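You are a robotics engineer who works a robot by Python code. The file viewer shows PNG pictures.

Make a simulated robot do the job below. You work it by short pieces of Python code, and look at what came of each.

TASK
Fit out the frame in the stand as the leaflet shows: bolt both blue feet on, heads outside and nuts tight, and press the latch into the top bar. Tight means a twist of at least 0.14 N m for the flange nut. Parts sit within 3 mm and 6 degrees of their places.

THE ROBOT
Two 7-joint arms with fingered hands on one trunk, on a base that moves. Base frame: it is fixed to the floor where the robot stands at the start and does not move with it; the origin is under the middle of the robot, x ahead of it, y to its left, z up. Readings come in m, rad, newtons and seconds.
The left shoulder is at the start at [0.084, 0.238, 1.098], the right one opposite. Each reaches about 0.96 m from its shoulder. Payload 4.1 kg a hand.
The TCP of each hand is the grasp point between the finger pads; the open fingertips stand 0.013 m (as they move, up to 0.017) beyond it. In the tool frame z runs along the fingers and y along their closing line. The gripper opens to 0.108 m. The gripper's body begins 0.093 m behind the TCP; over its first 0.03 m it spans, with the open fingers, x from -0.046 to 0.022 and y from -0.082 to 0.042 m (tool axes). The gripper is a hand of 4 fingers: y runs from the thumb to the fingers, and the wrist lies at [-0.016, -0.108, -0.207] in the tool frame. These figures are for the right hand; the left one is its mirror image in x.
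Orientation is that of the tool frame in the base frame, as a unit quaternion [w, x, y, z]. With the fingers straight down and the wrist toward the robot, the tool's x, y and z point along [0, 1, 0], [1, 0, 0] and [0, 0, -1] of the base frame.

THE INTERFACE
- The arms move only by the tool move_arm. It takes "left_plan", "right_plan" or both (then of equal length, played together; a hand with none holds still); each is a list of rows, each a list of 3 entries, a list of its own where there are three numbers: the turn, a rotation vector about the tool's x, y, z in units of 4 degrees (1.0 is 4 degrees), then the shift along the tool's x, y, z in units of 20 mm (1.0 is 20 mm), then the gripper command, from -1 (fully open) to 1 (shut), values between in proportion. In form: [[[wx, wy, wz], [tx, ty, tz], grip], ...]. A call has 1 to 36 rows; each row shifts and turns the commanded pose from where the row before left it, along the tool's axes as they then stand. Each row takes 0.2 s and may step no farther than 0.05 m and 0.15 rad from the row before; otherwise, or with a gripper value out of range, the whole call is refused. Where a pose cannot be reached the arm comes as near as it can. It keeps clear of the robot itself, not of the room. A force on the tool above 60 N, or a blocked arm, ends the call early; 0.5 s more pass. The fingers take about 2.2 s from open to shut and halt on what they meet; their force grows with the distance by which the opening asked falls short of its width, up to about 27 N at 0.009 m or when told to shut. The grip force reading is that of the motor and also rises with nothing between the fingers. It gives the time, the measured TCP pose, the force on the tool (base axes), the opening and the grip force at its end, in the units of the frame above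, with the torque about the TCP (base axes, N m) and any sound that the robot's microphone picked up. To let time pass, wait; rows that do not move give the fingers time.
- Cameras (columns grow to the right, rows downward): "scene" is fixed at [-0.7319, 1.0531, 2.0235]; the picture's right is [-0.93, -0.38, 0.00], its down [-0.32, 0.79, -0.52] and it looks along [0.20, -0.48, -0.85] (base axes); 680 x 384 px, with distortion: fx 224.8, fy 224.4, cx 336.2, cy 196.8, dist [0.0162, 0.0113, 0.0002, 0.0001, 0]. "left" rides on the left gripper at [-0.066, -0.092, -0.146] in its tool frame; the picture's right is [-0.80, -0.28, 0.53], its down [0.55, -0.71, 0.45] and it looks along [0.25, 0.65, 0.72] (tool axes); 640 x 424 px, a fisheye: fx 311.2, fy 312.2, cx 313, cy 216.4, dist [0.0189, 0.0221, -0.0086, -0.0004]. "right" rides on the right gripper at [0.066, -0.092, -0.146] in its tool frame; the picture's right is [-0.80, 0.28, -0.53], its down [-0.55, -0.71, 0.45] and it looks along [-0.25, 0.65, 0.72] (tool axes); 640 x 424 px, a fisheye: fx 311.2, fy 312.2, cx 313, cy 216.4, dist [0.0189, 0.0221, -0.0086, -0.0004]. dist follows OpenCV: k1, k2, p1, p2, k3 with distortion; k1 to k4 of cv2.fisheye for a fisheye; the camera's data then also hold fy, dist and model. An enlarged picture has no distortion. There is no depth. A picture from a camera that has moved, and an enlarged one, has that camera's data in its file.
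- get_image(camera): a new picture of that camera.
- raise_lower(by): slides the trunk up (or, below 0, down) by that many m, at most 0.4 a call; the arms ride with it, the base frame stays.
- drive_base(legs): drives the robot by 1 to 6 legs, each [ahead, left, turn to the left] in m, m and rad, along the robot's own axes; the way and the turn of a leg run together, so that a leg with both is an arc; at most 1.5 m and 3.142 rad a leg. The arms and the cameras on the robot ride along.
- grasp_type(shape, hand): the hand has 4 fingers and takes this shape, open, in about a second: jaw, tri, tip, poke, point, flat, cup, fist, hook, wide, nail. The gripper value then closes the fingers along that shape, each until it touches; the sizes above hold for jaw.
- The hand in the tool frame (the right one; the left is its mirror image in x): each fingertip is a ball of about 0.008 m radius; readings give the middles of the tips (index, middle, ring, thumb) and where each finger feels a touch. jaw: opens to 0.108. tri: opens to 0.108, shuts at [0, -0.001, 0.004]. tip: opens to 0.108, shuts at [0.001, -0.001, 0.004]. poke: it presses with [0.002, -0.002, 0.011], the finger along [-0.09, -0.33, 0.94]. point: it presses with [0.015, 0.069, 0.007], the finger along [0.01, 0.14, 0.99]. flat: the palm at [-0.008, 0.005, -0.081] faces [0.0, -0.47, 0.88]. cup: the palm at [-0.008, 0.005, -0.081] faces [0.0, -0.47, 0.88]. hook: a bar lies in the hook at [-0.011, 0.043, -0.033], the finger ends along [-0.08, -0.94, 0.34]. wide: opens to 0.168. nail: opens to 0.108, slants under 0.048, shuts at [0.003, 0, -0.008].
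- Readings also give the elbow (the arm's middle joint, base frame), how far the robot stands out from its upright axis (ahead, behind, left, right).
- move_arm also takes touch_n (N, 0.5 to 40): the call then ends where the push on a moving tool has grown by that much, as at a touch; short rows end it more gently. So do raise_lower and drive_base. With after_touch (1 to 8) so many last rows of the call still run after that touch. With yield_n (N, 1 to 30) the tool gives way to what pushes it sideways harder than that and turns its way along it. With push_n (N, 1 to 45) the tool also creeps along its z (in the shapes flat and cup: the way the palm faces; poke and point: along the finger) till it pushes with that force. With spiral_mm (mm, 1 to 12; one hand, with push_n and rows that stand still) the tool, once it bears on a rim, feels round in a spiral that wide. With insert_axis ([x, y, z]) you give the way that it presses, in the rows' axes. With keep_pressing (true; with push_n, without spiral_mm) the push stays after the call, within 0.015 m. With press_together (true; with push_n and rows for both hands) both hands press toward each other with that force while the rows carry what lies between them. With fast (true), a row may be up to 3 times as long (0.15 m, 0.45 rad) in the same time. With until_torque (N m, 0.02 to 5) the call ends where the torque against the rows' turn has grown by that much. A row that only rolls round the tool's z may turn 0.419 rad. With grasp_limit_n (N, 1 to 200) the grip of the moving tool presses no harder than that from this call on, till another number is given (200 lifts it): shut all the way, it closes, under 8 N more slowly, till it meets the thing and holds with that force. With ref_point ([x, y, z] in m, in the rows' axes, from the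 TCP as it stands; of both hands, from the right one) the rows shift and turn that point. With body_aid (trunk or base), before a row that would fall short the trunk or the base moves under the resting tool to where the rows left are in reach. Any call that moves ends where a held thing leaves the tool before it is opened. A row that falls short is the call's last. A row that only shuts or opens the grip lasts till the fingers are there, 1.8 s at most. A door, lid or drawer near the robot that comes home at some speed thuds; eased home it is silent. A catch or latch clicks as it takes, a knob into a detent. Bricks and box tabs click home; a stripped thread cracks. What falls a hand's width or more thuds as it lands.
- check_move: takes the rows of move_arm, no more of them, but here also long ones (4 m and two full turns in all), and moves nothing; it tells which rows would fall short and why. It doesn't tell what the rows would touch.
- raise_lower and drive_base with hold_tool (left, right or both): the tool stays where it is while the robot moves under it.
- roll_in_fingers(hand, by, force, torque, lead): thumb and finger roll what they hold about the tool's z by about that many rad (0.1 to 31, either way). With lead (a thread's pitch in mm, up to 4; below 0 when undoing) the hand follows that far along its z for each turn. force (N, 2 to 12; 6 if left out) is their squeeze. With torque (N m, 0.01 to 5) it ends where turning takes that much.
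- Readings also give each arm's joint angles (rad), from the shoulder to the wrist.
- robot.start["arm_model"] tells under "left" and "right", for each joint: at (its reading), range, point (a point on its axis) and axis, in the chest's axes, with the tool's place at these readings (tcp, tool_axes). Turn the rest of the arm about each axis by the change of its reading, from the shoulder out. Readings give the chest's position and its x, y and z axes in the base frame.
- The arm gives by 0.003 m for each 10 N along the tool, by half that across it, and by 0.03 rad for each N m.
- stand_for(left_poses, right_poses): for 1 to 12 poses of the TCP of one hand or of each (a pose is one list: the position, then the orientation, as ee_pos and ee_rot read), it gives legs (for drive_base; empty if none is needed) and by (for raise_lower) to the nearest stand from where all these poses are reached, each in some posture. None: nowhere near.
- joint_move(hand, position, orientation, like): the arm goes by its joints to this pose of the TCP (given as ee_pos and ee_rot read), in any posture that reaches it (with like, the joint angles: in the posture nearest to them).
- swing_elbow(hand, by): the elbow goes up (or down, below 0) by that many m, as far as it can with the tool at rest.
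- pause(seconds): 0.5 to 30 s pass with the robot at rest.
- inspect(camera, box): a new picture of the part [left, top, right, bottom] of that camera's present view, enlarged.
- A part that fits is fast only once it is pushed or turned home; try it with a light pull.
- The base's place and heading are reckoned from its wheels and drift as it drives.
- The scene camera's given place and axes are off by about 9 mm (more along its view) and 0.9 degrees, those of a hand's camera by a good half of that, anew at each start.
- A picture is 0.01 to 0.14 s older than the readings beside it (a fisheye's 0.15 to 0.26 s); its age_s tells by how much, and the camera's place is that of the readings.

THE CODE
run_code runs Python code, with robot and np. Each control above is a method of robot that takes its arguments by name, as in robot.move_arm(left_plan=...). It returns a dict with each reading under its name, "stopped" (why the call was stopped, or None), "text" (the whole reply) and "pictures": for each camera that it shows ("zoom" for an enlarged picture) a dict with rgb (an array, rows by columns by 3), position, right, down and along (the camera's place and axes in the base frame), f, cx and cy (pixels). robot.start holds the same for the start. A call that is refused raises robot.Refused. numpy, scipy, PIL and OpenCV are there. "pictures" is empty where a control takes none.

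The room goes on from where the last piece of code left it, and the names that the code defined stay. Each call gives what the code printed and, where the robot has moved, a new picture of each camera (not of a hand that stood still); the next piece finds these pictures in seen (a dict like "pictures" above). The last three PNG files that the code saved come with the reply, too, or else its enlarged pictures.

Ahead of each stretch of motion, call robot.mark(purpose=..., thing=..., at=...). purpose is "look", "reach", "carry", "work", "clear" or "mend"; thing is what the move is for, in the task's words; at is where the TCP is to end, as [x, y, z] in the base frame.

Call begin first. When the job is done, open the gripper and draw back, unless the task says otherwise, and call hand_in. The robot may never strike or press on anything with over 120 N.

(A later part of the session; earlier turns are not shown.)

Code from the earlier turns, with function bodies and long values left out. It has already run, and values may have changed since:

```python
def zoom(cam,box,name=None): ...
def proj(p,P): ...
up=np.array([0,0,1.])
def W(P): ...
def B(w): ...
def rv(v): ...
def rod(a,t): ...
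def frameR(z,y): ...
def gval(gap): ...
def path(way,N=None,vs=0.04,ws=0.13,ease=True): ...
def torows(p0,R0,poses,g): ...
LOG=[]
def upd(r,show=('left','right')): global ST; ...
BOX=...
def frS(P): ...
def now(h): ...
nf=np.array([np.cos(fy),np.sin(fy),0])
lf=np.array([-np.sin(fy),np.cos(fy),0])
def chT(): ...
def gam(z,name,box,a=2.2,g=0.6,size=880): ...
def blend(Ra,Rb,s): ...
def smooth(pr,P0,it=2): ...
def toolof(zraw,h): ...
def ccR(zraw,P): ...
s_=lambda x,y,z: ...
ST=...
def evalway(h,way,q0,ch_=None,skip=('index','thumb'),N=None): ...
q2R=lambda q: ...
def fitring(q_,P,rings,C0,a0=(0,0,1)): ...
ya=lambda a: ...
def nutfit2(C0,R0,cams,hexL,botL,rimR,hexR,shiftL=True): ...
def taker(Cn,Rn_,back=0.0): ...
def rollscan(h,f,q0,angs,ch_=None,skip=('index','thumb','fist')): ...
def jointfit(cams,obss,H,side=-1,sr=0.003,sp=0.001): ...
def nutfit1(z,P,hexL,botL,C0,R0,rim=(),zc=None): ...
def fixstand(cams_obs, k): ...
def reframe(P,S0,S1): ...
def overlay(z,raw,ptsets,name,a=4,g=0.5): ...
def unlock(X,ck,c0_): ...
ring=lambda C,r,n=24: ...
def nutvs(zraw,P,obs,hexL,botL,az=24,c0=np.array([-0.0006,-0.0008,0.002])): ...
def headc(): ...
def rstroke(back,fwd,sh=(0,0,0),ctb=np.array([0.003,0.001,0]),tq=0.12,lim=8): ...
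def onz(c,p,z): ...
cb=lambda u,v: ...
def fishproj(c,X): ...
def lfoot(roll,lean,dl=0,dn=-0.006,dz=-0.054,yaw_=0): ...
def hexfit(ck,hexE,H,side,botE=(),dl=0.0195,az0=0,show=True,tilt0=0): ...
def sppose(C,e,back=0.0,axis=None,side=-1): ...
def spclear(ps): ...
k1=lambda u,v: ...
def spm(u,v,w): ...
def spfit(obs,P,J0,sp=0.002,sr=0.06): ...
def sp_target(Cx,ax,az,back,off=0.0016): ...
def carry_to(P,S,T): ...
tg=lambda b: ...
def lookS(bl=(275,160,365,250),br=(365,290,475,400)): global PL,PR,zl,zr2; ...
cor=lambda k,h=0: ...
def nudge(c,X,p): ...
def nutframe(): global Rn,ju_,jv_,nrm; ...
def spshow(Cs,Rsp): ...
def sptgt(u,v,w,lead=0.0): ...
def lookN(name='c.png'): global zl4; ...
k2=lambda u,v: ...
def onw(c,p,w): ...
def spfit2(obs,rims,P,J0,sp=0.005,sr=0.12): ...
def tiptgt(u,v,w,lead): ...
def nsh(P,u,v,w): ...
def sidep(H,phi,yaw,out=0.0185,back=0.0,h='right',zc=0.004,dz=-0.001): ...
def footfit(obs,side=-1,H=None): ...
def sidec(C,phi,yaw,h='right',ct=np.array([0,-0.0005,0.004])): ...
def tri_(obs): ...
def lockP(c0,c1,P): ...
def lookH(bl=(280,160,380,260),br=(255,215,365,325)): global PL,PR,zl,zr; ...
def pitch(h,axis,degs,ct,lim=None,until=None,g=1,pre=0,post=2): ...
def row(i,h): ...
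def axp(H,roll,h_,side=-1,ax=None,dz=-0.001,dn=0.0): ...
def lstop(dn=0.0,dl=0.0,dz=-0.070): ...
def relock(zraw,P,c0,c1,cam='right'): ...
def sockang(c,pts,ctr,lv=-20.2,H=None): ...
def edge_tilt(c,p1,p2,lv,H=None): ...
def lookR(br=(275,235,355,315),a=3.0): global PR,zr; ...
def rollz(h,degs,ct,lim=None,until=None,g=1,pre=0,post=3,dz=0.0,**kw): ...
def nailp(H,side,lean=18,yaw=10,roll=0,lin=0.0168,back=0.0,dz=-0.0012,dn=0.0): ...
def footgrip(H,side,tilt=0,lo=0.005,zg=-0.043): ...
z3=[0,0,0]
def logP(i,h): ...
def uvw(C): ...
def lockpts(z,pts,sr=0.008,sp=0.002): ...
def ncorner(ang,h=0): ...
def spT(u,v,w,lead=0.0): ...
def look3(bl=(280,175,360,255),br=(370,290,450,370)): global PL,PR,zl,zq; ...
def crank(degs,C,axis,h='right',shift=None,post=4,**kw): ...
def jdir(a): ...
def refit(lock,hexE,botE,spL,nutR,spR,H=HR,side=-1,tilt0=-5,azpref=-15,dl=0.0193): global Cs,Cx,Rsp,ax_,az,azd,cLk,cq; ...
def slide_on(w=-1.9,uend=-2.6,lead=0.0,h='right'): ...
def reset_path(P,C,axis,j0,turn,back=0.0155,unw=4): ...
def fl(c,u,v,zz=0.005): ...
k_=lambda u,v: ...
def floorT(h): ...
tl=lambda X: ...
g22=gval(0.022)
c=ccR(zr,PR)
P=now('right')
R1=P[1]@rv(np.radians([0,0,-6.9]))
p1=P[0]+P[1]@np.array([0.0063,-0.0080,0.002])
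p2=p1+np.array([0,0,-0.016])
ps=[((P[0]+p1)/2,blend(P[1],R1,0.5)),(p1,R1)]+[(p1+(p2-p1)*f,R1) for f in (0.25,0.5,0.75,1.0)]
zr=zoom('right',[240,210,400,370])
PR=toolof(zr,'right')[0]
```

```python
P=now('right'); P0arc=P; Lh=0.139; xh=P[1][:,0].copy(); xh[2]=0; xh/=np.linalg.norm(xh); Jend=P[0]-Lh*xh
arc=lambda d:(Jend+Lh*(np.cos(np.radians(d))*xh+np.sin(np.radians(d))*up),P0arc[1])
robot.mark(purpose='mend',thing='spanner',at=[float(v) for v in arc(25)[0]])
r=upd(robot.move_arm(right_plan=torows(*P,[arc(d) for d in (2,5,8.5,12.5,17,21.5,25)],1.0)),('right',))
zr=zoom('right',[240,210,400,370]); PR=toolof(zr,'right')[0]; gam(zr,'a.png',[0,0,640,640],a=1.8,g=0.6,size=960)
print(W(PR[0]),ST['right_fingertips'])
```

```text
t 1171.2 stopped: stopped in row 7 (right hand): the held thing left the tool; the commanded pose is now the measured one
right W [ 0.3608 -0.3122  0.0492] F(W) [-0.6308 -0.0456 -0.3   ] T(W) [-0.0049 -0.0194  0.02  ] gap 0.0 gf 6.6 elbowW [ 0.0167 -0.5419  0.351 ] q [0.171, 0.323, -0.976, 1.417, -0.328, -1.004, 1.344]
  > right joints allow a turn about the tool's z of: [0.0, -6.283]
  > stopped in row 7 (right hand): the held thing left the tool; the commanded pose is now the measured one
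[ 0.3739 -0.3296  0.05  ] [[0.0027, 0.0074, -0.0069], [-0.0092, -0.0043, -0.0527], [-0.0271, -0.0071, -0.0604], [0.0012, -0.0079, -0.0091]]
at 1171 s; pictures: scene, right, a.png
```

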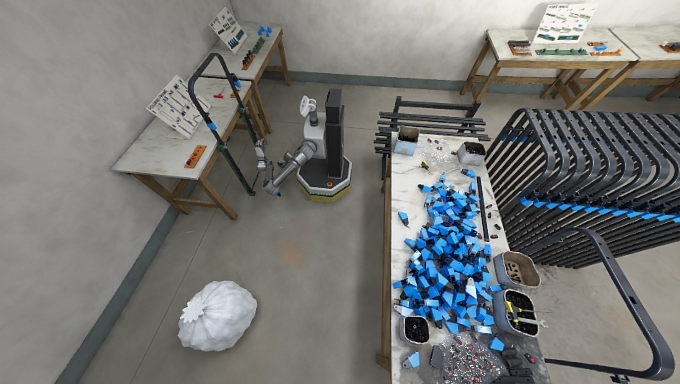

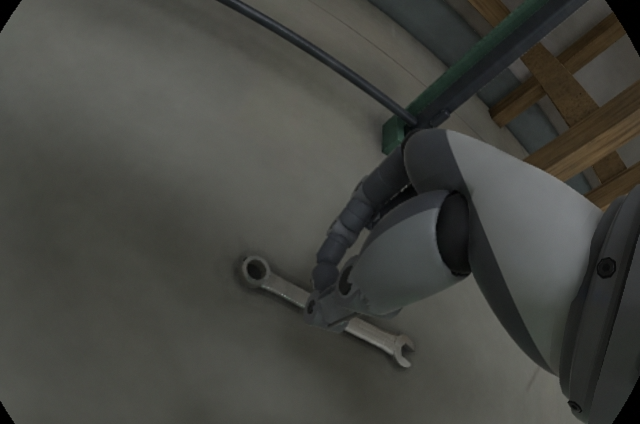

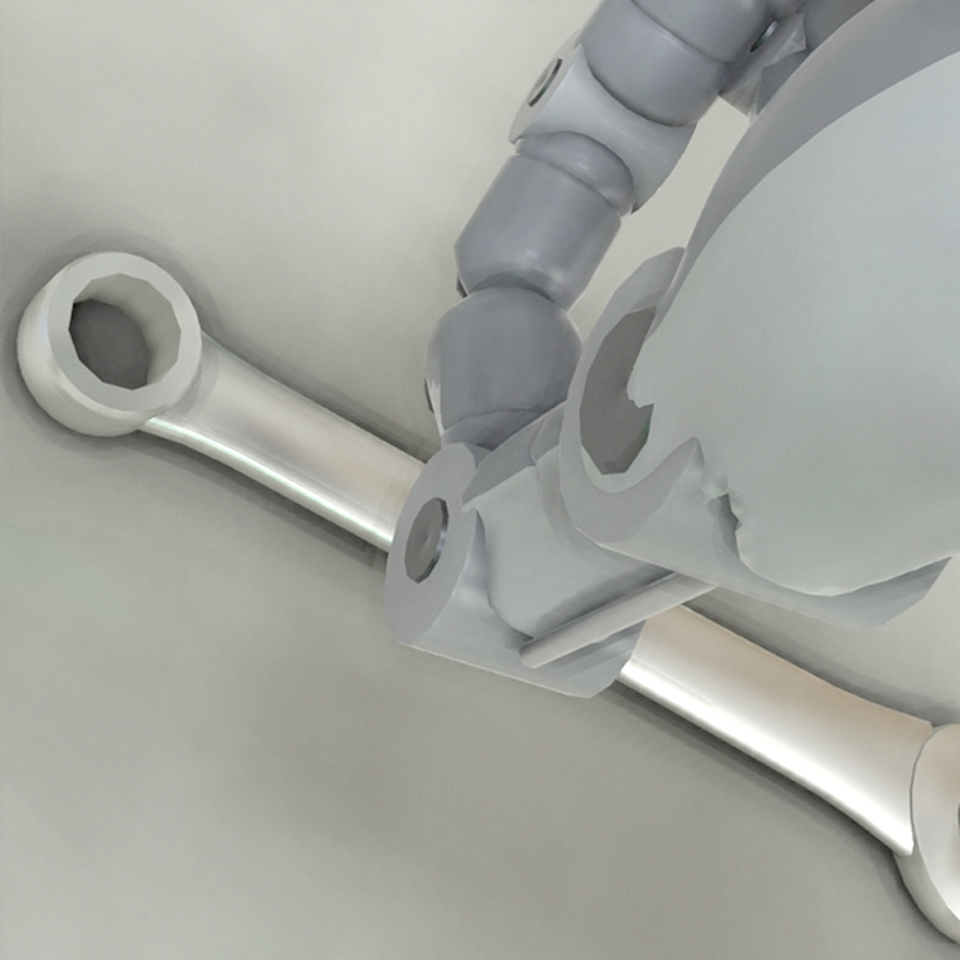

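```python
for L in LOG[-16:]:
    print(L['t'],W(L['right_ee_pos']).round(4),'F',np.round(L['right_force'],1),'gap',L['right_finger_gap'],'gf',L['right_grip_force'],'touch',L.get('right_touch'),'tips',L['right_fingertips'][0],L['right_fingertips'][3],L.get('stopped'))
z=zoom('right',[305,255,345,295]); gam(z,'b.png',[0,0,640,640],a=2.5,g=0.6,size=960)
```

```text
1120.2 [ 0.5081 -0.4179  1.0496] F [-0.1  0.  -1.6] gap 0.0098 gf 9.0 touch [[0.0101, 0.0064, 0.004], [-0.0084, 0.0046, 0.006], None, [-0.0002, -0.0078, 0.0034]] tips [0.0097, 0.0124, 0.0043] [-0.0006, -0.0135, 0.0025] None
1121.8 [ 0.5097 -0.4172  1.0501] F [ 0.3  0.3 -0.8] gap 0.0073 gf 8.6 touch None tips [0.0089, 0.0069, 0.0027] [0.0021, -0.0061, 0.0016] None
1142.8 [ 0.482  -0.5069  0.5693] F [ 0.  -0.1  0.4] gap 0.0529 gf 0.1 touch None tips [0.0099, 0.034, 0.0036] [-0.0033, -0.0351, 0.0032] None
1144.8 [ 0.3362 -0.3714  0.5714] F [ 0.1 -0.2  0.3] gap 0.0529 gf 0.0 touch None tips [0.0099, 0.034, 0.0036] [-0.0033, -0.0351, 0.0032] None
1145.7 [ 0.3366 -0.372   0.571 ] F [ 0.3 -0.3 -0.3] gap 0.1008 gf 0.0 touch None tips [0.0004, 0.0609, 0.0032] [-0.0074, -0.0607, 0.0023] None
1151.1 [ 0.3366 -0.3731  0.181 ] F [ 0.2 -0.1 -0.5] gap 0.1008 gf 0.1 touch None tips [0.0004, 0.0609, 0.0032] [-0.0074, -0.0607, 0.0023] None
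1154.7 [ 0.3549 -0.3673  0.018 ] F [-0.4 -0.4  0.8] gap 0.0266 gf 4.7 touch None tips [0.0006, 0.0217, -0.0073] [-0.0003, -0.0201, -0.009] None
1156.6 [ 0.3585 -0.3645  0.0009] F [-0.3  0.8  0.1] gap 0.0214 gf 0.0 touch None tips [0.0021, 0.0187, -0.0072] [-0.0006, -0.0184, -0.0089] stopped in row 6 (right hand): the force on the tool changed by as much as was asked; the commanded pose now lies on the row's line, as far along as the tool got
1158.5 [ 0.3606 -0.3657  0.0004] F [ 1.9 -0.2  2.8] gap 0.0076 gf 5.5 touch [[0.005, 0.0064, 0.0], None, None, [0.0007, -0.0095, -0.0024]] tips [0.0028, 0.0097, -0.0066] [0.0016, -0.0163, -0.0088] None
1160.0 [ 0.3573 -0.3663  0.0121] F [-0.8 -0.4 -0.6] gap 0.0068 gf 5.4 touch [[0.0003, 0.0051, -0.0026], None, None, [-0.0013, -0.0086, -0.0017]] tips [0.0034, 0.0093, -0.0084] [0.002, -0.0131, -0.0093] None
1161.0 [ 0.3573 -0.3661  0.0122] F [-0.4 -0.8 -0.2] gap 0.0063 gf 5.1 touch [[0.0011, 0.005, -0.0014], None, None, [-0.002, -0.0082, -0.0027]] tips [0.0033, 0.0091, -0.0074] [0.002, -0.0131, -0.0093] None
1162.0 [ 0.3582 -0.3646  0.0232] F [ 0.4  0.4 -0.8] gap 0.0043 gf 11.7 touch [[0.0013, 0.0062, -0.0006], None, None, [-0.0001, -0.0068, -0.0041]] tips [0.0033, 0.0091, -0.0074] [0.0012, -0.0122, -0.0085] None
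1165.0 [ 0.3693 -0.3122  0.0151] F [-0.7  0.1  0.2] gap 0.0233 gf 0.2 touch None tips [0.002, 0.0191, -0.0072] [0.0001, -0.02, -0.0084] None
1167.0 [ 0.3629 -0.3028 -0.0003] F [0.3 0.3 0.8] gap 0.0233 gf 0.1 touch [[0.0047, 0.0157, 0.0012], None, None, None] tips [0.0022, 0.0179, -0.0072] [0.0001, -0.02, -0.0084] stopped in row 6 (right hand): the force on the tool changed by as much as was asked; the commanded pose now lies on the row's line, as far along as the tool got
1169.3 [ 0.3617 -0.3045  0.0009] F [-0.3 -1.   2.9] gap 0.0089 gf 5.3 touch [[0.0032, 0.007, -0.0042], None, None, [0.0022, -0.0057, -0.0052]] tips [0.0034, 0.0121, -0.0077] [0.0027, -0.0113, -0.0092] None
1171.2 [ 0.3608 -0.3122  0.0492] F [-0.6 -0.2 -0.3] gap 0.0 gf 6.6 touch None tips [0.0027, 0.0074, -0.0069] [0.0012, -0.0079, -0.0091] stopped in row 7 (right hand): the held thing left the tool; the commanded pose is now the measured one
at 1171 s; pictures: b.png
```

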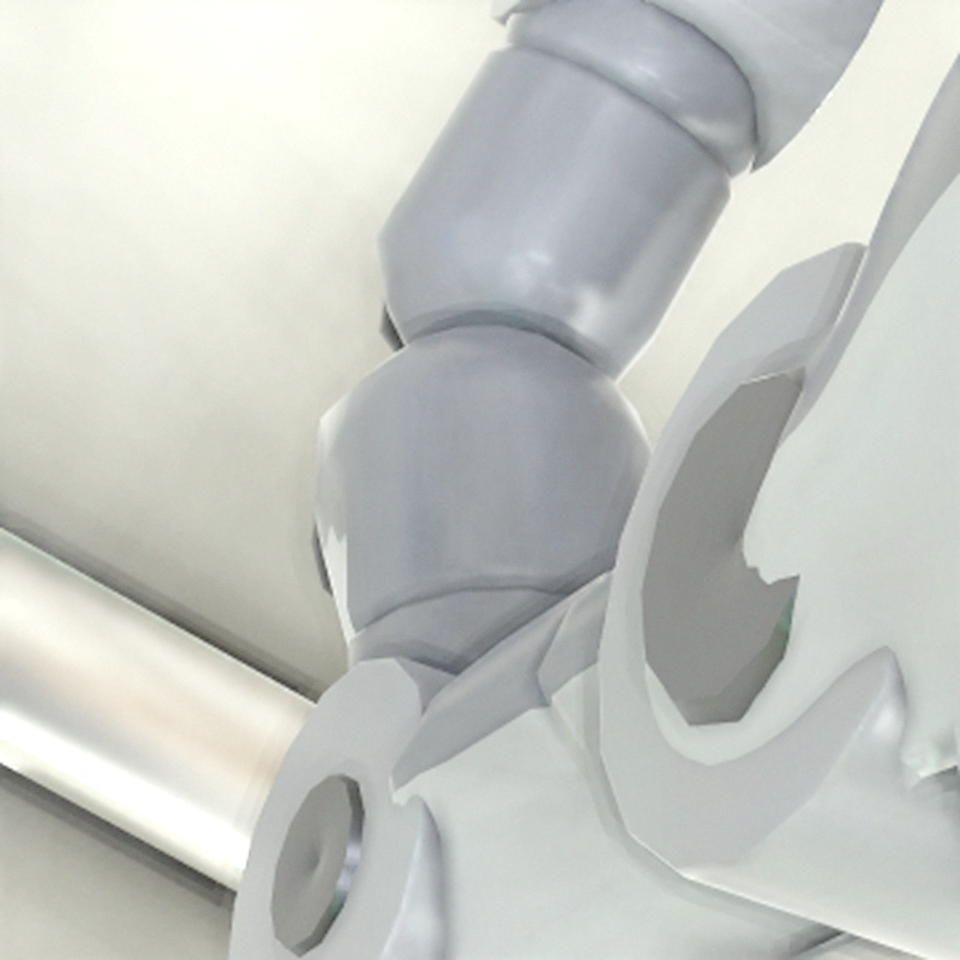

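```python
c=ccR(zr,PR); P=now('right')
for nm,p,z in [('ring',(122,331),0.009),('rl',(42,335),0.009),('rr',(202,335),0.009),('rt',(122,252),0.009),('rb',(122,412),0.009),('near1',(160,440),0.004),('near2',(385,545),0.004),('far1',(215,345),0.006),('far2',(415,458),0.006),('near3',(625,680),0.004),('near4',(850,810),0.004),('far3',(690,610),0.006),('far4',(850,700),0.006)]:
    X=onz(c,p,z); print(nm,W(X).round(4),(P[1].T@(X-P[0])*1000).round(1))
print(W(P[0]),[W(P[1][:,i]).round(3) for i in range(3)])
# all readings of the nail shape's tips against the opening
for L in LOG:
    g=L['right_finger_gap']; t=np.array(L['right_fingertips'])
    if t[0,2]<-0.005 and t[1,2]<-0.03 and 0.012<g<0.04: print(L['t'],g,L['right_grip_force'],t[0],t[3],L.get('right_touch'))
```

```text
ring [ 0.3788 -0.3009  0.009 ] [28.8  1.3 40.9]
rl [ 0.3743 -0.2916  0.009 ] [37.4 -4.3 40.9]
rr [ 0.3826 -0.311   0.009 ] [19.3  6.4 40.8]
rt [ 0.3887 -0.2977  0.009 ] [33.2 10.7 40.8]
rb [ 0.3692 -0.3039  0.009 ] [24.6 -7.8 40.9]
near1 [ 0.3698 -0.3112  0.004 ] [17.4 -6.3 45.9]
near2 [ 0.3681 -0.3447  0.004 ] [-16.1  -3.6  45.7]
far1 [ 0.3835 -0.3141  0.006 ] [16.3  7.7 43.8]
far2 [ 0.38   -0.3456  0.006 ] [-15.4   8.3  43.7]
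near3 [ 0.363  -0.3848  0.004 ] [-56.5  -3.5  45.6]
near4 [ 0.3574 -0.426   0.004 ] [-98.1  -3.8  45.5]
far3 [ 0.3751 -0.3932  0.006 ] [-63.3   9.6  43.5]
far4 [ 0.3718 -0.4237  0.006 ] [-93.9  10.2  43.4]
[ 0.374  -0.3294  0.0498] [array([0.129, 0.992, 0.003]), array([ 0.992, -0.129, -0.005]), array([-0.005,  0.004, -1.   ])]
117.5 0.0245 6.2 [ 0.0022  0.0163 -0.0092] [ 0.001  -0.0194 -0.0099] None
118.8 0.0239 0.1 [ 0.002   0.0204 -0.0085] [-0.0001 -0.021  -0.0085] [[0.0051, 0.0165, 0.0013], None, None, None]
120.9 0.0121 5.1 [ 0.0032  0.0129 -0.0072] [ 0.002  -0.0136 -0.0101] [[0.0036, 0.0078, -0.0051], None, None, [0.0015, -0.0067, -0.0056]]
133.1 0.0292 0.1 [ 0.0007  0.0236 -0.0074] [-0.0001 -0.0228 -0.0087] None
138.1 0.0292 0.1 [ 0.0007  0.0236 -0.0074] [-0.0001 -0.0228 -0.0087] None
143.4 0.0292 0.0 [ 0.0007  0.0236 -0.0074] [-0.0001 -0.0228 -0.0087] None
169.1 0.0272 0.1 [ 0.0014  0.0175 -0.0088] [-0.0005 -0.0232 -0.0089] None
170.4 0.0259 0.1 [ 0.0012  0.0208 -0.0085] [-0.0005 -0.0223 -0.0092] [[0.0047, 0.0176, 0.0008], None, None, None]
204.3 0.0289 0.0 [ 0.0013  0.0219 -0.0075] [ 0.0002 -0.0224 -0.0087] None
206.1 0.0289 0.0 [ 0.0013  0.0219 -0.0075] [ 0.0002 -0.0224 -0.0087] None
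208.5 0.023 0.1 [ 0.002   0.0202 -0.0072] [ 0.0004 -0.0203 -0.0088] [None, None, None, [0.0047, -0.0162, 0.0]]
209.2 0.0232 0.1 [ 0.002   0.0202 -0.0072] [ 0.0004 -0.0203 -0.0088] [None, None, None, [0.0041, -0.0172, -0.0001]]
226.6 0.0253 0.0 [ 0.0008  0.0207 -0.0068] [ 0.0001 -0.0216 -0.0093] None
228.8 0.0257 0.0 [ 0.0008  0.0207 -0.0068] [ 0.     -0.0219 -0.0091] [None, None, None, [0.0051, -0.0161, -0.0001]]
588.9 0.0273 0.0 [ 0.002   0.0213 -0.0078] [ 0.0004 -0.0229 -0.0088] None
591.5 0.0273 0.0 [ 0.002   0.0213 -0.0078] [ 0.0004 -0.0229 -0.0088] None
593.2 0.028 0.1 [ 0.002   0.0213 -0.0078] [ 0.0004 -0.022  -0.0086] [None, None, None, [0.005, -0.0202, 0.0012]]
615.4 0.0191 0.0 [ 0.0022  0.0182 -0.0066] [ 0.0009 -0.0182 -0.0091] None
616.6 0.0191 0.0 [ 0.0022  0.0182 -0.0066] [ 0.0009 -0.0182 -0.0091] None
658.3 0.0201 0.0 [ 0.0017  0.018  -0.0073] [-0.0003 -0.0191 -0.0081] None
717.4 0.0207 0.0 [ 0.0018  0.0181 -0.0082] [ 0.0011 -0.0185 -0.0085] None
762.6 0.0387 0.2 [ 0.0008  0.0279 -0.0068] [-0.001  -0.0274 -0.0098] None
1154.7 0.0266 4.7 [ 0.0006  0.0217 -0.0073] [-0.0003 -0.0201 -0.009 ] None
1156.6 0.0214 0.0 [ 0.0021  0.0187 -0.0072] [-0.0006 -0.0184 -0.0089] None
1165.0 0.0233 0.2 [ 0.002   0.0191 -0.0072] [ 0.0001 -0.02   -0.0084] None
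1167.0 0.0233 0.1 [ 0.0022  0.0179 -0.0072] [ 0.0001 -0.02   -0.0084] [[0.0047, 0.0157, 0.0012], None, None, None]
at 1171 s; pictures: none, as the robot has not moved
```

```python
P=now('right'); g30=gval(0.030)
Xr=onz(c,(122,332),0.009)
xh=P[1][:,0].copy(); xh[2]=0; xh/=np.linalg.norm(xh); yh=np.cross(-up,xh)
Rg=np.stack([xh,yh,-up],1)@rv(np.radians([-2.2,0,0.5]))
pg=Xr-Rg@np.array([0.0023,-0.0002,-0.008]); pg[2]=0.005
robot.mark(purpose='mend',thing='spanner',at=[float(v) for v in pg])
ps=smooth(path([P,(pg+0.024*up,Rg),(pg,Rg)],N=7),P,1)
r=upd(robot.move_arm(right_plan=torows(*P,ps,g30)),('right',))
zr=zoom('right',[280,220,370,310]); PR=toolof(zr,'right')[0]; gam(zr,'a.png',[0,0,640,640],a=1.8,g=0.6,size=960)
print(W(PR[0]),W(pg),ST['right_fingertips'])
```

```text
t 1173.1 stopped: None
right W [ 0.3647 -0.2861  0.0056] F(W) [ 0.3629 -0.1957  0.    ] T(W) [0.0243 0.0144 0.02  ] gap 0.0284 gf 0.1 elbowW [ 0.0368 -0.5105  0.3519] q [0.237, 0.258, -1.098, 1.175, -0.442, -0.906, 1.58]
  > right joints allow a turn about the tool's z of: [0.0, -2.443]
[ 0.3775 -0.3043  0.0067] [ 0.3789 -0.3032  0.005 ] [[0.0007, 0.0222, -0.0071], [-0.0085, -0.0041, -0.0504], [-0.0271, -0.007, -0.0606], [0.0, -0.0233, -0.009]]
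at 1173 s; pictures: scene, right, a.png
```

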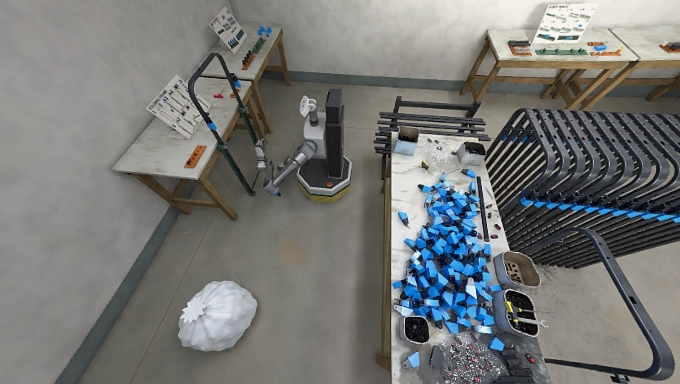

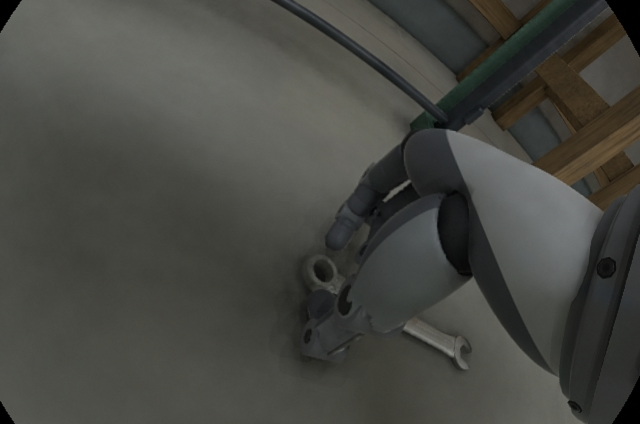

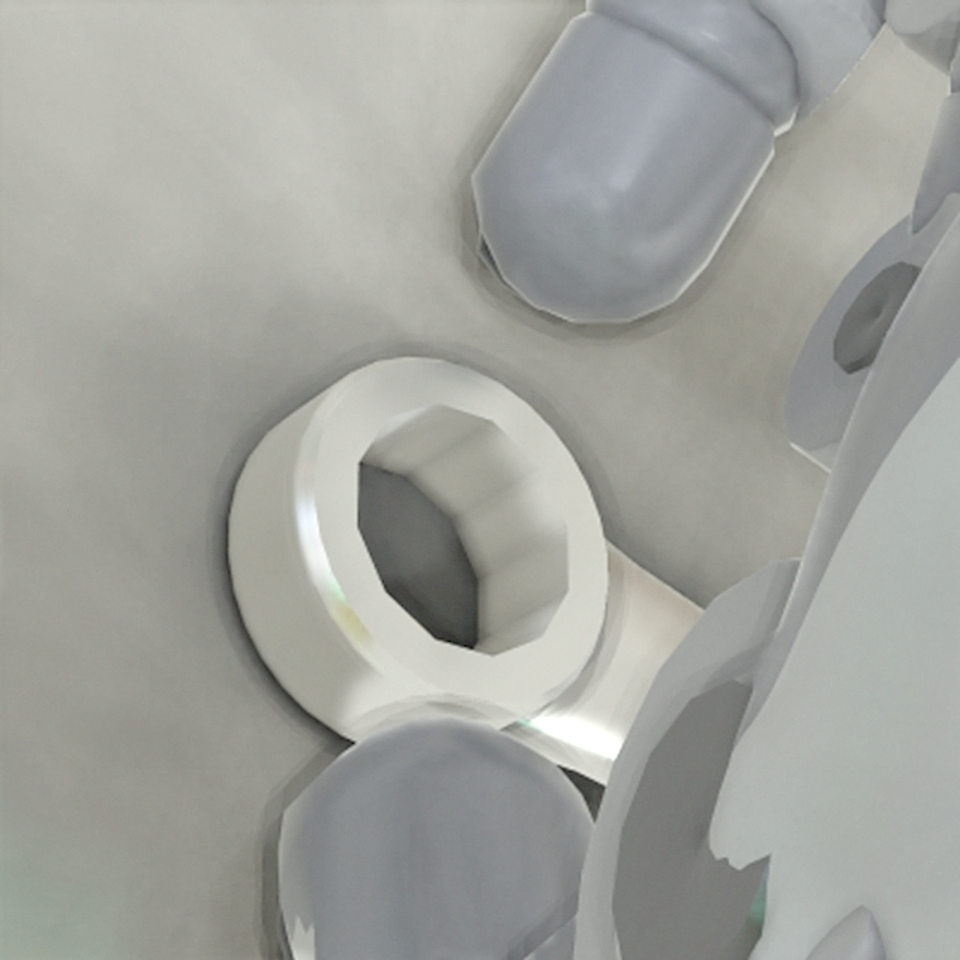

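```python
c=ccR(zr,PR)
for z in (0.008,0.009,0.010):
    X=onz(c,(463,530),z); print(z,(PR[1].T@(X-PR[0])*1000).round(1))
t=np.array(ST['right_fingertips'])
print(((proj(c,[PR[0]+PR[1]@t[0],PR[0]+PR[1]@t[3]])+0.5)*1.5).round(0))
pts=[onz(c,p,0.009) for p in [(360,462),(440,404),(490,420),(535,462),(567,535),(568,592),(540,637),(493,656),(440,640),(385,590),(358,525),(393,420)]]
pts=np.array(pts); print(np.linalg.norm(pts-pts.mean(0),axis=1).round(4),(PR[1].T@(pts.mean(0)-PR[0])*1000).round(1))
```

```text
0.008 [ 0.9  1.6 -1.2]
0.009 [ 1.4  0.9 -2.2]
0.01 [ 1.9  0.2 -3.3]
[[607. 218.]
 [440. 898.]]
[0.0075 0.0075 0.0075 0.0074 0.0074 0.0075 0.0075 0.0076 0.0074 0.0075 0.0075 0.0073] [ 1.4  1.1 -2.2]
at 1173 s; pictures: none, as the robot has not moved
```

```python
r=upd(robot.move_arm(right_plan=[[z3,s_(-1.1,0.6,2.5),g30],[z3,s_(0,0,2.5),g30],[z3,s_(0,0,2.0),g30],[z3,s_(0,0,2.0),g30]],touch_n=4),('right',))
r=upd(robot.move_arm(right_plan=[[z3,z3,g30]]*2+[[z3,z3,1.0]]*6,push_n=6,grasp_limit_n=8),('right',))
zr=zoom('right',[280,220,370,310]); PR=toolof(zr,'right')[0]; gam(zr,'a.png',[0,0,640,640],a=1.8,g=0.6,size=960)
print(W(PR[0]),ST['right_fingertips'])
```

```text
t 1174.5 stopped: stopped in row 4 (right hand): the force on the tool changed by as much as was asked; the commanded pose now lies on the row's line, as far along as the tool got
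right W [ 0.3663 -0.2863  0.0005] F(W) [-0.1938  0.0494  1.2   ] T(W) [ 0.0072 -0.0122  0.02  ] gap 0.0289 gf 0.2 elbowW [ 0.0412 -0.5091  0.3515] q [0.241, 0.253, -1.094, 1.152, -0.447, -0.888, 1.587]
  > right_touch: [-, -, -, [0.0056, -0.0205, 0.001]]
  > right joints allow a turn about the tool's z of: [0.0, -2.443]
  > stopped in row 4 (right hand): the force on the tool changed by as much as was asked; the commanded pose now lies on the row's line, as far along as the tool got
t 1176.6 stopped: None
right W [ 0.3667 -0.2885 -0.0006] F(W) [-0.8303 -1.2331  3.9   ] T(W) [-0.0049 -0.0194 -0.02  ] gap 0.0162 gf 8.2 elbowW [ 0.0378 -0.5083  0.3511] q [0.241, 0.251, -1.094, 1.141, -0.452, -0.883, 1.593]
  > right_touch: [[0.0043, 0.0104, -0.0041], -, -, [0.0021, -0.0097, -0.0078]]
  > right joints allow a turn about the tool's z of: [0.0, -2.269]
[ 0.3807 -0.3056 -0.0002] [[0.0026, 0.0141, -0.008], [-0.0092, -0.0044, -0.0588], [-0.027, -0.006, -0.0664], [0.0009, -0.0156, -0.0099]]
at 1177 s; pictures: scene, right, a.png
```

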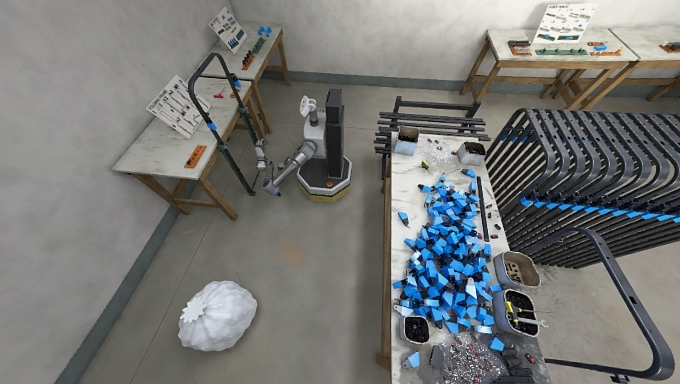

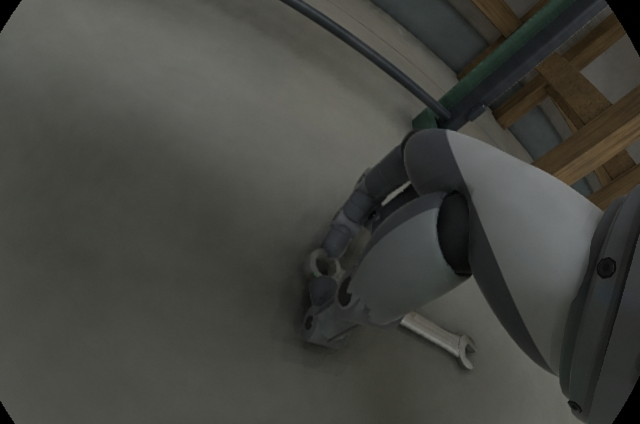

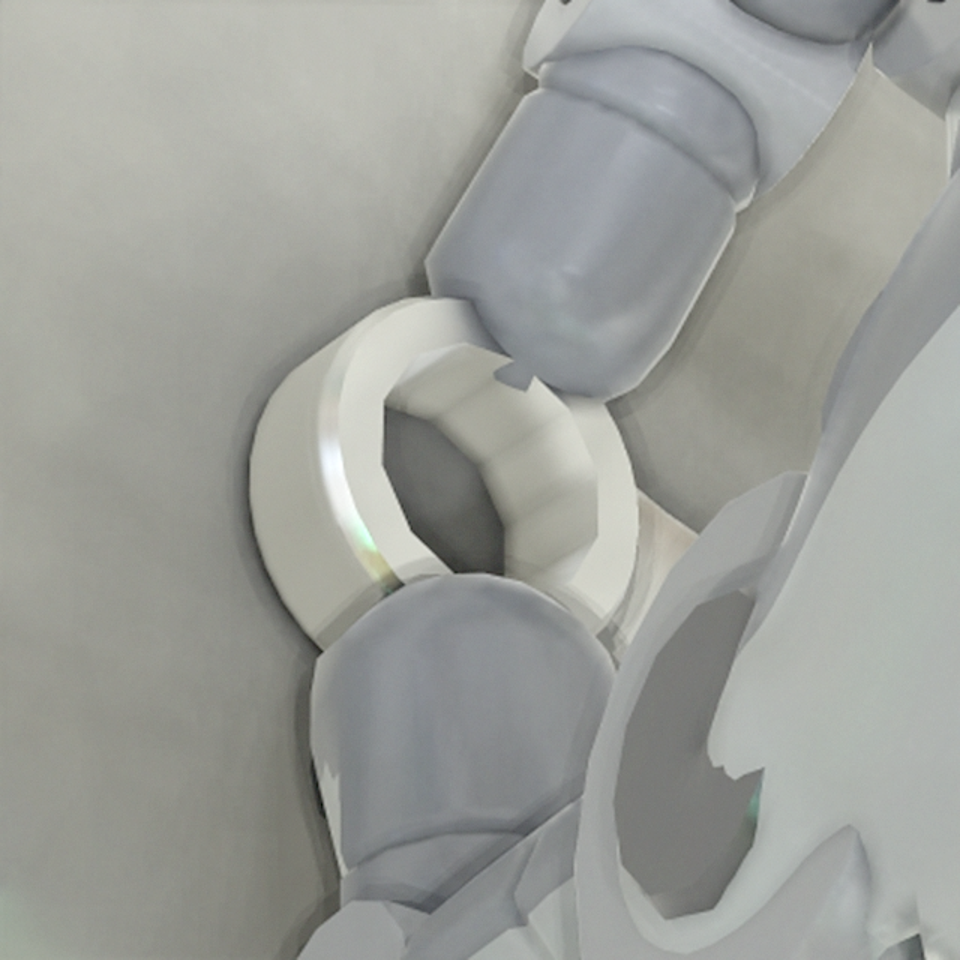

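```python
P=now('right'); P0arc=P; Lh=0.160; xh=P[1][:,0].copy(); xh[2]=0; xh/=np.linalg.norm(xh); Jend=P[0]-Lh*xh
arc=lambda d:(Jend+Lh*(np.cos(np.radians(d))*xh+np.sin(np.radians(d))*up),P0arc[1])
robot.mark(purpose='mend',thing='spanner',at=[float(v) for v in arc(8)[0]])
r=upd(robot.move_arm(right_plan=torows(*P,[arc(d) for d in (2,5,8)],1.0)),('right',))
zr=zoom('right',[280,220,370,310]); PR=toolof(zr,'right')[0]; gam(zr,'a.png',[0,0,640,640],a=1.8,g=0.6,size=960)
print(W(PR[0]),ST['right_fingertips'])
```

```text
t 1177.6 stopped: None
right W [ 0.3671 -0.2904  0.0221] F(W) [-0.0456  0.6308 -1.1   ] T(W) [ 0.0194 -0.0049 -0.03  ] gap 0.0154 gf 7.9 elbowW [ 0.0357 -0.52    0.3516] q [0.229, 0.279, -1.079, 1.25, -0.419, -0.944, 1.532]
  > right_touch: [[0.0028, 0.0091, -0.0079], -, -, [0.0007, -0.0088, -0.0091]]
  > right joints allow a turn about the tool's z of: [0.0, -2.618]
[ 0.3805 -0.3076  0.0227] [[0.003, 0.0137, -0.0076], [-0.0094, -0.0028, -0.063], [-0.0267, -0.0046, -0.0718], [0.0013, -0.0158, -0.0093]]
at 1178 s; pictures: scene, right, a.png
```

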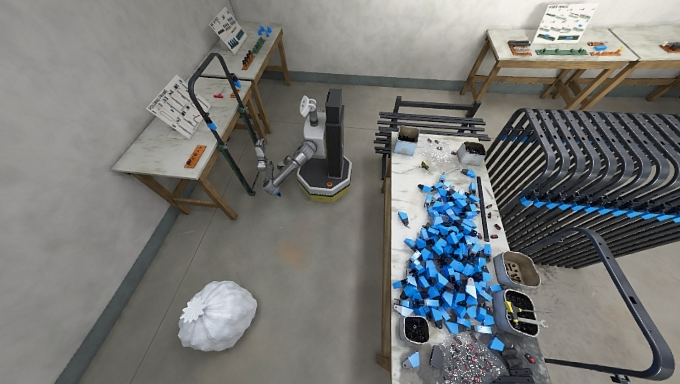

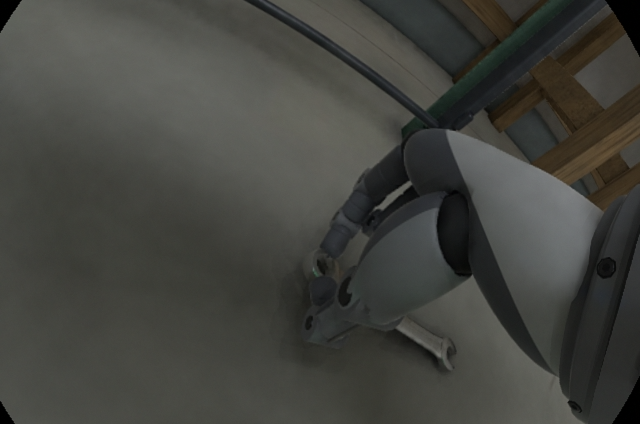

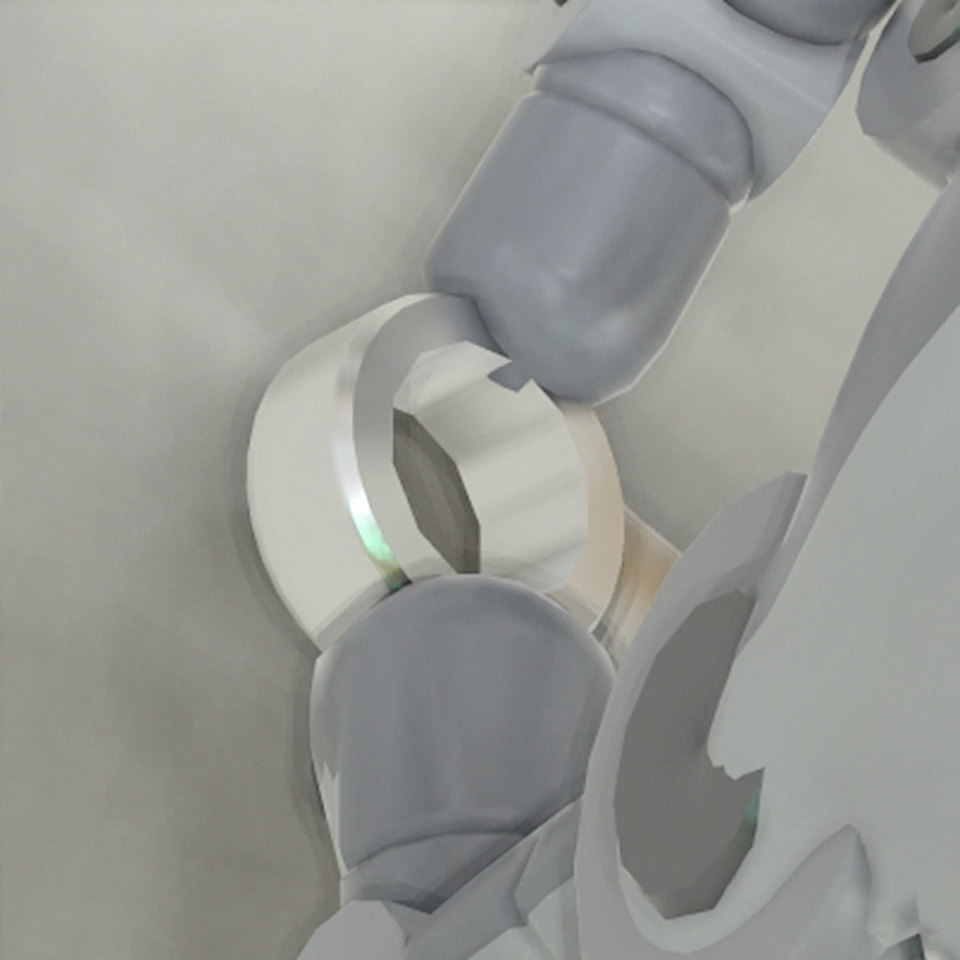

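```python
print(BOX)
print(ST['left_joint angles'],ST['right_joint angles'])
PLn=now('left'); print(W(PLn[0]),[W(PLn[1][:,i]).round(2) for i in range(3)])
print([k for k in ST.keys()])
```

```text
{'legL': ([0.607, 0.0165, 0], [0.647, 0.0345, 1.17]), 'legR': ([0.604, -0.441, 0], [0.644, -0.423, 1.17]), 'top': ([0.609, -0.4, 1.198], [0.649, -0.01, 1.219]), 'cL': ([0.609, -0.03, 1.13], [0.649, 0.025, 1.205]), 'cR': ([0.609, -0.436, 1.13], [0.649, -0.38, 1.205]), 'loopL': ([0.581, 0.019, 1.018], [0.61, 0.049, 1.028]), 'loopR': ([0.578, -0.456, 1.018], [0.607, -0.426, 1.029]), 'table': ([0.662, -0.8, 0.66], [1.3, 0.385, 0.762]), 'table2': ([0.66, -2.0, 0.66], [1.3, -0.84, 0.762]), 'clampL': ([0.58, -0.005, 0.7], [0.67, 0.056, 0.74]), 'clampR': ([0.58, -0.467, 0.7], [0.67, -0.405, 0.74]), 'leaf1': ([0.875, -0.39, 0.76], [1.05, 0.04, 0.86]), 'leaf2': ([0.92, -0.39, 0.86], [1.05, 0.04, 0.96]), 'leaf3': ([0.96, -0.39, 0.96], [1.08, 0.04, 1.06]), 'footL': ([0.569, 0.036, 0.91], [0.622, 0.063, 1.005]), 'headL': ([0.586, 0.028, 0.989], [0.6, 0.07, 1.003]), 'tleg1': ([0.682, -0.735, 0], [0.74, -0.68, 0.7]), 'tleg2': ([0.6815, -0.925, 0], [0.738, -0.87, 0.7]), 'floor': ([-1, -3, -0.1], [2, 2, 0.0]), 'stray': ([0.32, -0.06, 0], [0.42, 0.04, 0.03]), 'standR': ([0.59, -0.46, 0], [0.68, -0.4, 0.7]), 'standL': ([0.6, 0.0, 0], [0.68, 0.042, 0.7]), 'sockB': ([0.733, 0.177, 0.76], [0.755, 0.198, 0.788]), 'latch': ([0.725, 0.24, 0.76], [0.76, 0.29, 0.81]), 'tleg0': ([0.685, 0.29, 0], [0.745, 0.352, 0.7]), 'footR': ([0.566, -0.469, 0.91], [0.619, -0.442, 1.005]), 'headR': ([0.583, -0.477, 0.989], [0.597, -0.434, 1.004])}
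[0.833, 0.953, -1.361, 1.97, 0.878, 1.04, 0.471] [0.229, 0.279, -1.079, 1.25, -0.419, -0.944, 1.532]
[ 0.3896 -0.1798  0.6021] [array([ 0.98, -0.04, -0.21]), array([0.21, 0.08, 0.97]), array([-0.02, -1.  ,  0.09])]
['stopped', 'text', 't', 'left_ee_pos', 'left_ee_rot', 'left_force', 'left_torque', 'left_finger_gap', 'left_grip_force', 'left_shape', 'left_fingertips', 'left_joint angles', 'left_elbow', 'right_ee_pos', 'right_ee_rot', 'right_force', 'right_torque', 'right_finger_gap', 'right_grip_force', 'right_shape', 'right_fingertips', 'right_joint angles', 'right_elbow', 'trunk travel left (down, up)', 'robot x, y, heading', 'stands out', 'chest position', 'chest axes', 'pictures', 'arm_model', "left joints allow a turn about the tool's z of", 'left_touch', "right joints allow a turn about the tool's z of", 'stopped in row 5 (left hand)', 'left_mean force', 'right_mean force', 'stopped in row 9 (left hand)', 'right_touch', 'stopped in row 10 (left hand)', 'stopped in row 4 (right hand)', 'heard', 'stopped in row 21 (right hand)', 'stopped in row 7 (right hand)', 'stopped in row 3 (right hand)', 'stopped in row 19 (right hand)', 'stopped in row 9 (right hand)', 'stopped in row 14 (right hand)', 'stopped in row 8 (right hand)', 'stopped in row 6 (left hand)', 'fingers rolled', 'strokes', 'stopped in row 6 (right hand)', 'stopped in row 5 (right hand)', 'stopped in row 4 (left hand)', 'stopped in row 3 (left hand)', 'right_still pressing with', 'left_still pressing with', 'the right tool went since the first touch']
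at 1178 s; pictures: none, as the robot has not moved
```

```python
ch=chT(); PRn=now('right'); PLn=now('left')
Rh=frameR(-up,lf)
for nn,ll,zz in [(0.42,-0.27,0.40),(0.42,-0.27,0.45),(0.38,-0.27,0.42),(0.45,-0.27,0.42),(0.42,-0.24,0.42)]:
    print('--',nn,ll,zz)
    pR=B([nn,ll,zz])
    for yawr in (90,70):
        Rh=frameR(-up,np.cos(np.radians(yawr))*nf+np.sin(np.radians(yawr))*lf)
        Rl=frameR(rod(Rh[:,0],np.radians(0))@(-Rh[:,1])*np.cos(np.radians(20))-up*np.sin(np.radians(20)),-Rh[:,0])
        pL=pR-0.083*up
        way=[PRn]+[arc(d) for d in (25,45,65,85)]+[(arc(90)[0]+0.03*up,arc(90)[1]),(pR,Rh)]
        a=evalway('right',way,ST['right_joint angles'],skip=('index','thumb','fist'))
        b=evalway('left',[PLn,(pL-0.07*Rl[:,2],Rl),(pL,Rl)],ST['left_joint angles'])
```

```text
-- 0.42 -0.27 0.4
right 22 err 0.000 margin 0.35 [ 0.56  0.96 -1.09  2.16  0.54 -0.91  0.61] clear (np.float64(0.09), 'palm', 'floor') 0 qend [ 1.11  0.89 -1.22  2.    1.53 -0.88 -0.33] elbow [ 0.26 -0.67  0.65]
left 15 err 0.000 margin 0.25 [ 0.88  0.73 -1.44  1.86  2.61  0.46 -0.13] clear (np.float64(0.159), 'wrist', 'standL') 0 qend [ 0.88  0.73 -1.44  1.86  2.61  0.46 -0.13] elbow [0.24 0.22 0.54]
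right 19 err 0.000 margin 0.33 [ 0.63  0.91 -1.06  2.19  0.61 -1.02  0.61] clear (np.float64(0.091), 'palm', 'floor') 0 qend [ 0.96  0.88 -1.13  2.11  1.12 -0.95  0.18] elbow [ 0.24 -0.68  0.61]
left 15 err 0.000 margin 0.55 [ 0.78  0.95 -1.35  1.96  0.95  0.85  0.61] clear (np.float64(0.134), 'wrist', 'standL') 11 qend [ 0.78  0.7  -1.4   1.72  1.1   0.06  1.18] elbow [0.21 0.22 0.51]
-- 0.42 -0.27 0.45
right 22 err 0.000 margin 0.30 [ 0.68  0.99 -1.08  2.22  0.73 -0.93  0.5 ] clear (np.float64(0.09), 'palm', 'floor') 0 qend [ 1.14  0.91 -1.12  2.04  1.59 -0.97 -0.3 ] elbow [ 0.26 -0.67  0.67]
left 15 err 0.000 margin 0.11 [ 0.99  0.78 -1.46  1.96  2.75  0.51 -0.18] clear (np.float64(0.159), 'wrist', 'standL') 0 qend [ 0.99  0.78 -1.46  1.96  2.75  0.51 -0.18] elbow [0.25 0.22 0.58]
right 19 err 0.000 margin 0.27 [ 0.66  0.93 -1.02  2.24  0.67 -1.08  0.62] clear (np.float64(0.091), 'palm', 'floor') 0 qend [ 1.01  0.9  -1.05  2.15  1.21 -1.03  0.2 ] elbow [ 0.24 -0.68  0.63]
left 15 err 0.000 margin 0.52 [ 0.77  0.97 -1.33  2.    1.04  0.66  0.71] clear (np.float64(0.135), 'wrist', 'standL') 11 qend [ 0.71  0.72 -1.2   1.85  1.13 -0.13  1.14] elbow [0.2  0.23 0.5 ]
-- 0.38 -0.27 0.42
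right 22 err 0.000 margin 0.26 [ 0.71  1.01 -1.14  2.25  0.77 -0.89  0.42] clear (np.float64(0.09), 'palm', 'floor') 0 qend [ 1.09  0.95 -1.2   2.16  1.46 -0.9  -0.2 ] elbow [ 0.25 -0.69  0.66]
left 15 err 0.000 margin 0.18 [ 0.86  0.77 -1.43  2.01  2.69  0.54 -0.24] clear (np.float64(0.161), 'wrist', 'standL') 0 qend [ 0.86  0.77 -1.43  2.01  2.69  0.54 -0.24] elbow [0.23 0.23 0.55]
right 19 err 0.000 margin 0.22 [ 0.69  0.93 -1.07  2.29  0.71 -1.05  0.56] clear (np.float64(0.091), 'palm', 'floor') 0 qend [ 0.94  0.92 -1.1   2.26  1.07 -1.01  0.29] elbow [ 0.23 -0.69  0.61]
left 15 err 0.000 margin 0.49 [ 0.72  0.97 -1.33  2.02  1.11  0.49  0.76] clear (np.float64(0.157), 'wrist', 'standL') 0 qend [ 0.53  0.67 -1.1   1.9   1.08 -0.22  1.03] elbow [0.15 0.23 0.46]
-- 0.45 -0.27 0.42
right 22 err 0.000 margin 0.37 [ 0.6   0.96 -1.07  2.14  0.6  -0.92  0.59] clear (np.float64(0.065), 'wrist', 'standR') 21 qend [ 1.14  0.86 -1.16  1.91  1.61 -0.94 -0.41] elbow [ 0.27 -0.66  0.66]
left 15 err 0.000 margin 0.22 [ 0.97  0.73 -1.46  1.82  2.64  0.43 -0.08] clear (np.float64(0.148), 'palm', 'standL') 10 qend [ 0.97  0.73 -1.46  1.82  2.64  0.43 -0.08] elbow [0.25 0.21 0.57]
right 19 err 0.000 margin 0.35 [ 0.58  0.89 -1.02  2.16  0.54 -1.05  0.69] clear (np.float64(0.091), 'palm', 'floor') 0 qend [ 1.02  0.86 -1.1   2.03  1.22 -0.97  0.11] elbow [ 0.25 -0.67  0.62]
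left 15 err 0.000 margin 0.56 [ 0.8   0.94 -1.35  1.95  0.92  0.92  0.57] clear (np.float64(0.106), 'wrist', 'standL') 11 qend [ 0.89  0.7  -1.49  1.67  1.06  0.14  1.32] elbow [0.24 0.21 0.54]
-- 0.42 -0.24 0.42
right 22 err 0.000 margin 0.33 [ 0.58  0.93 -1.08  2.18  0.54 -0.97  0.62] clear (np.float64(0.09), 'palm', 'floor') 0 qend [ 1.13  0.83 -1.19  2.    1.5  -0.93 -0.26] elbow [ 0.27 -0.65  0.65]
left 15 err 0.000 margin 0.26 [ 0.91  0.82 -1.45  1.93  2.61  0.45 -0.1 ] clear (np.float64(0.155), 'palm', 'standL') 11 qend [ 0.91  0.82 -1.45  1.93  2.61  0.45 -0.1 ] elbow [0.23 0.24 0.57]
right 19 err 0.000 margin 0.31 [ 0.56  0.86 -1.03  2.2   0.48 -1.1   0.72] clear (np.float64(0.091), 'palm', 'floor') 0 qend [ 1.    0.81 -1.1   2.11  1.11 -1.01  0.24] elbow [ 0.25 -0.66  0.6 ]
left 15 err 0.000 margin 0.54 [ 0.77  0.97 -1.35  1.97  0.97  0.78  0.68] clear (np.float64(0.122), 'palm', 'standL') 11 qend [ 0.81  0.79 -1.44  1.78  1.05  0.1   1.27] elbow [0.21 0.24 0.54]
at 1178 s; pictures: none, as the robot has not moved
```

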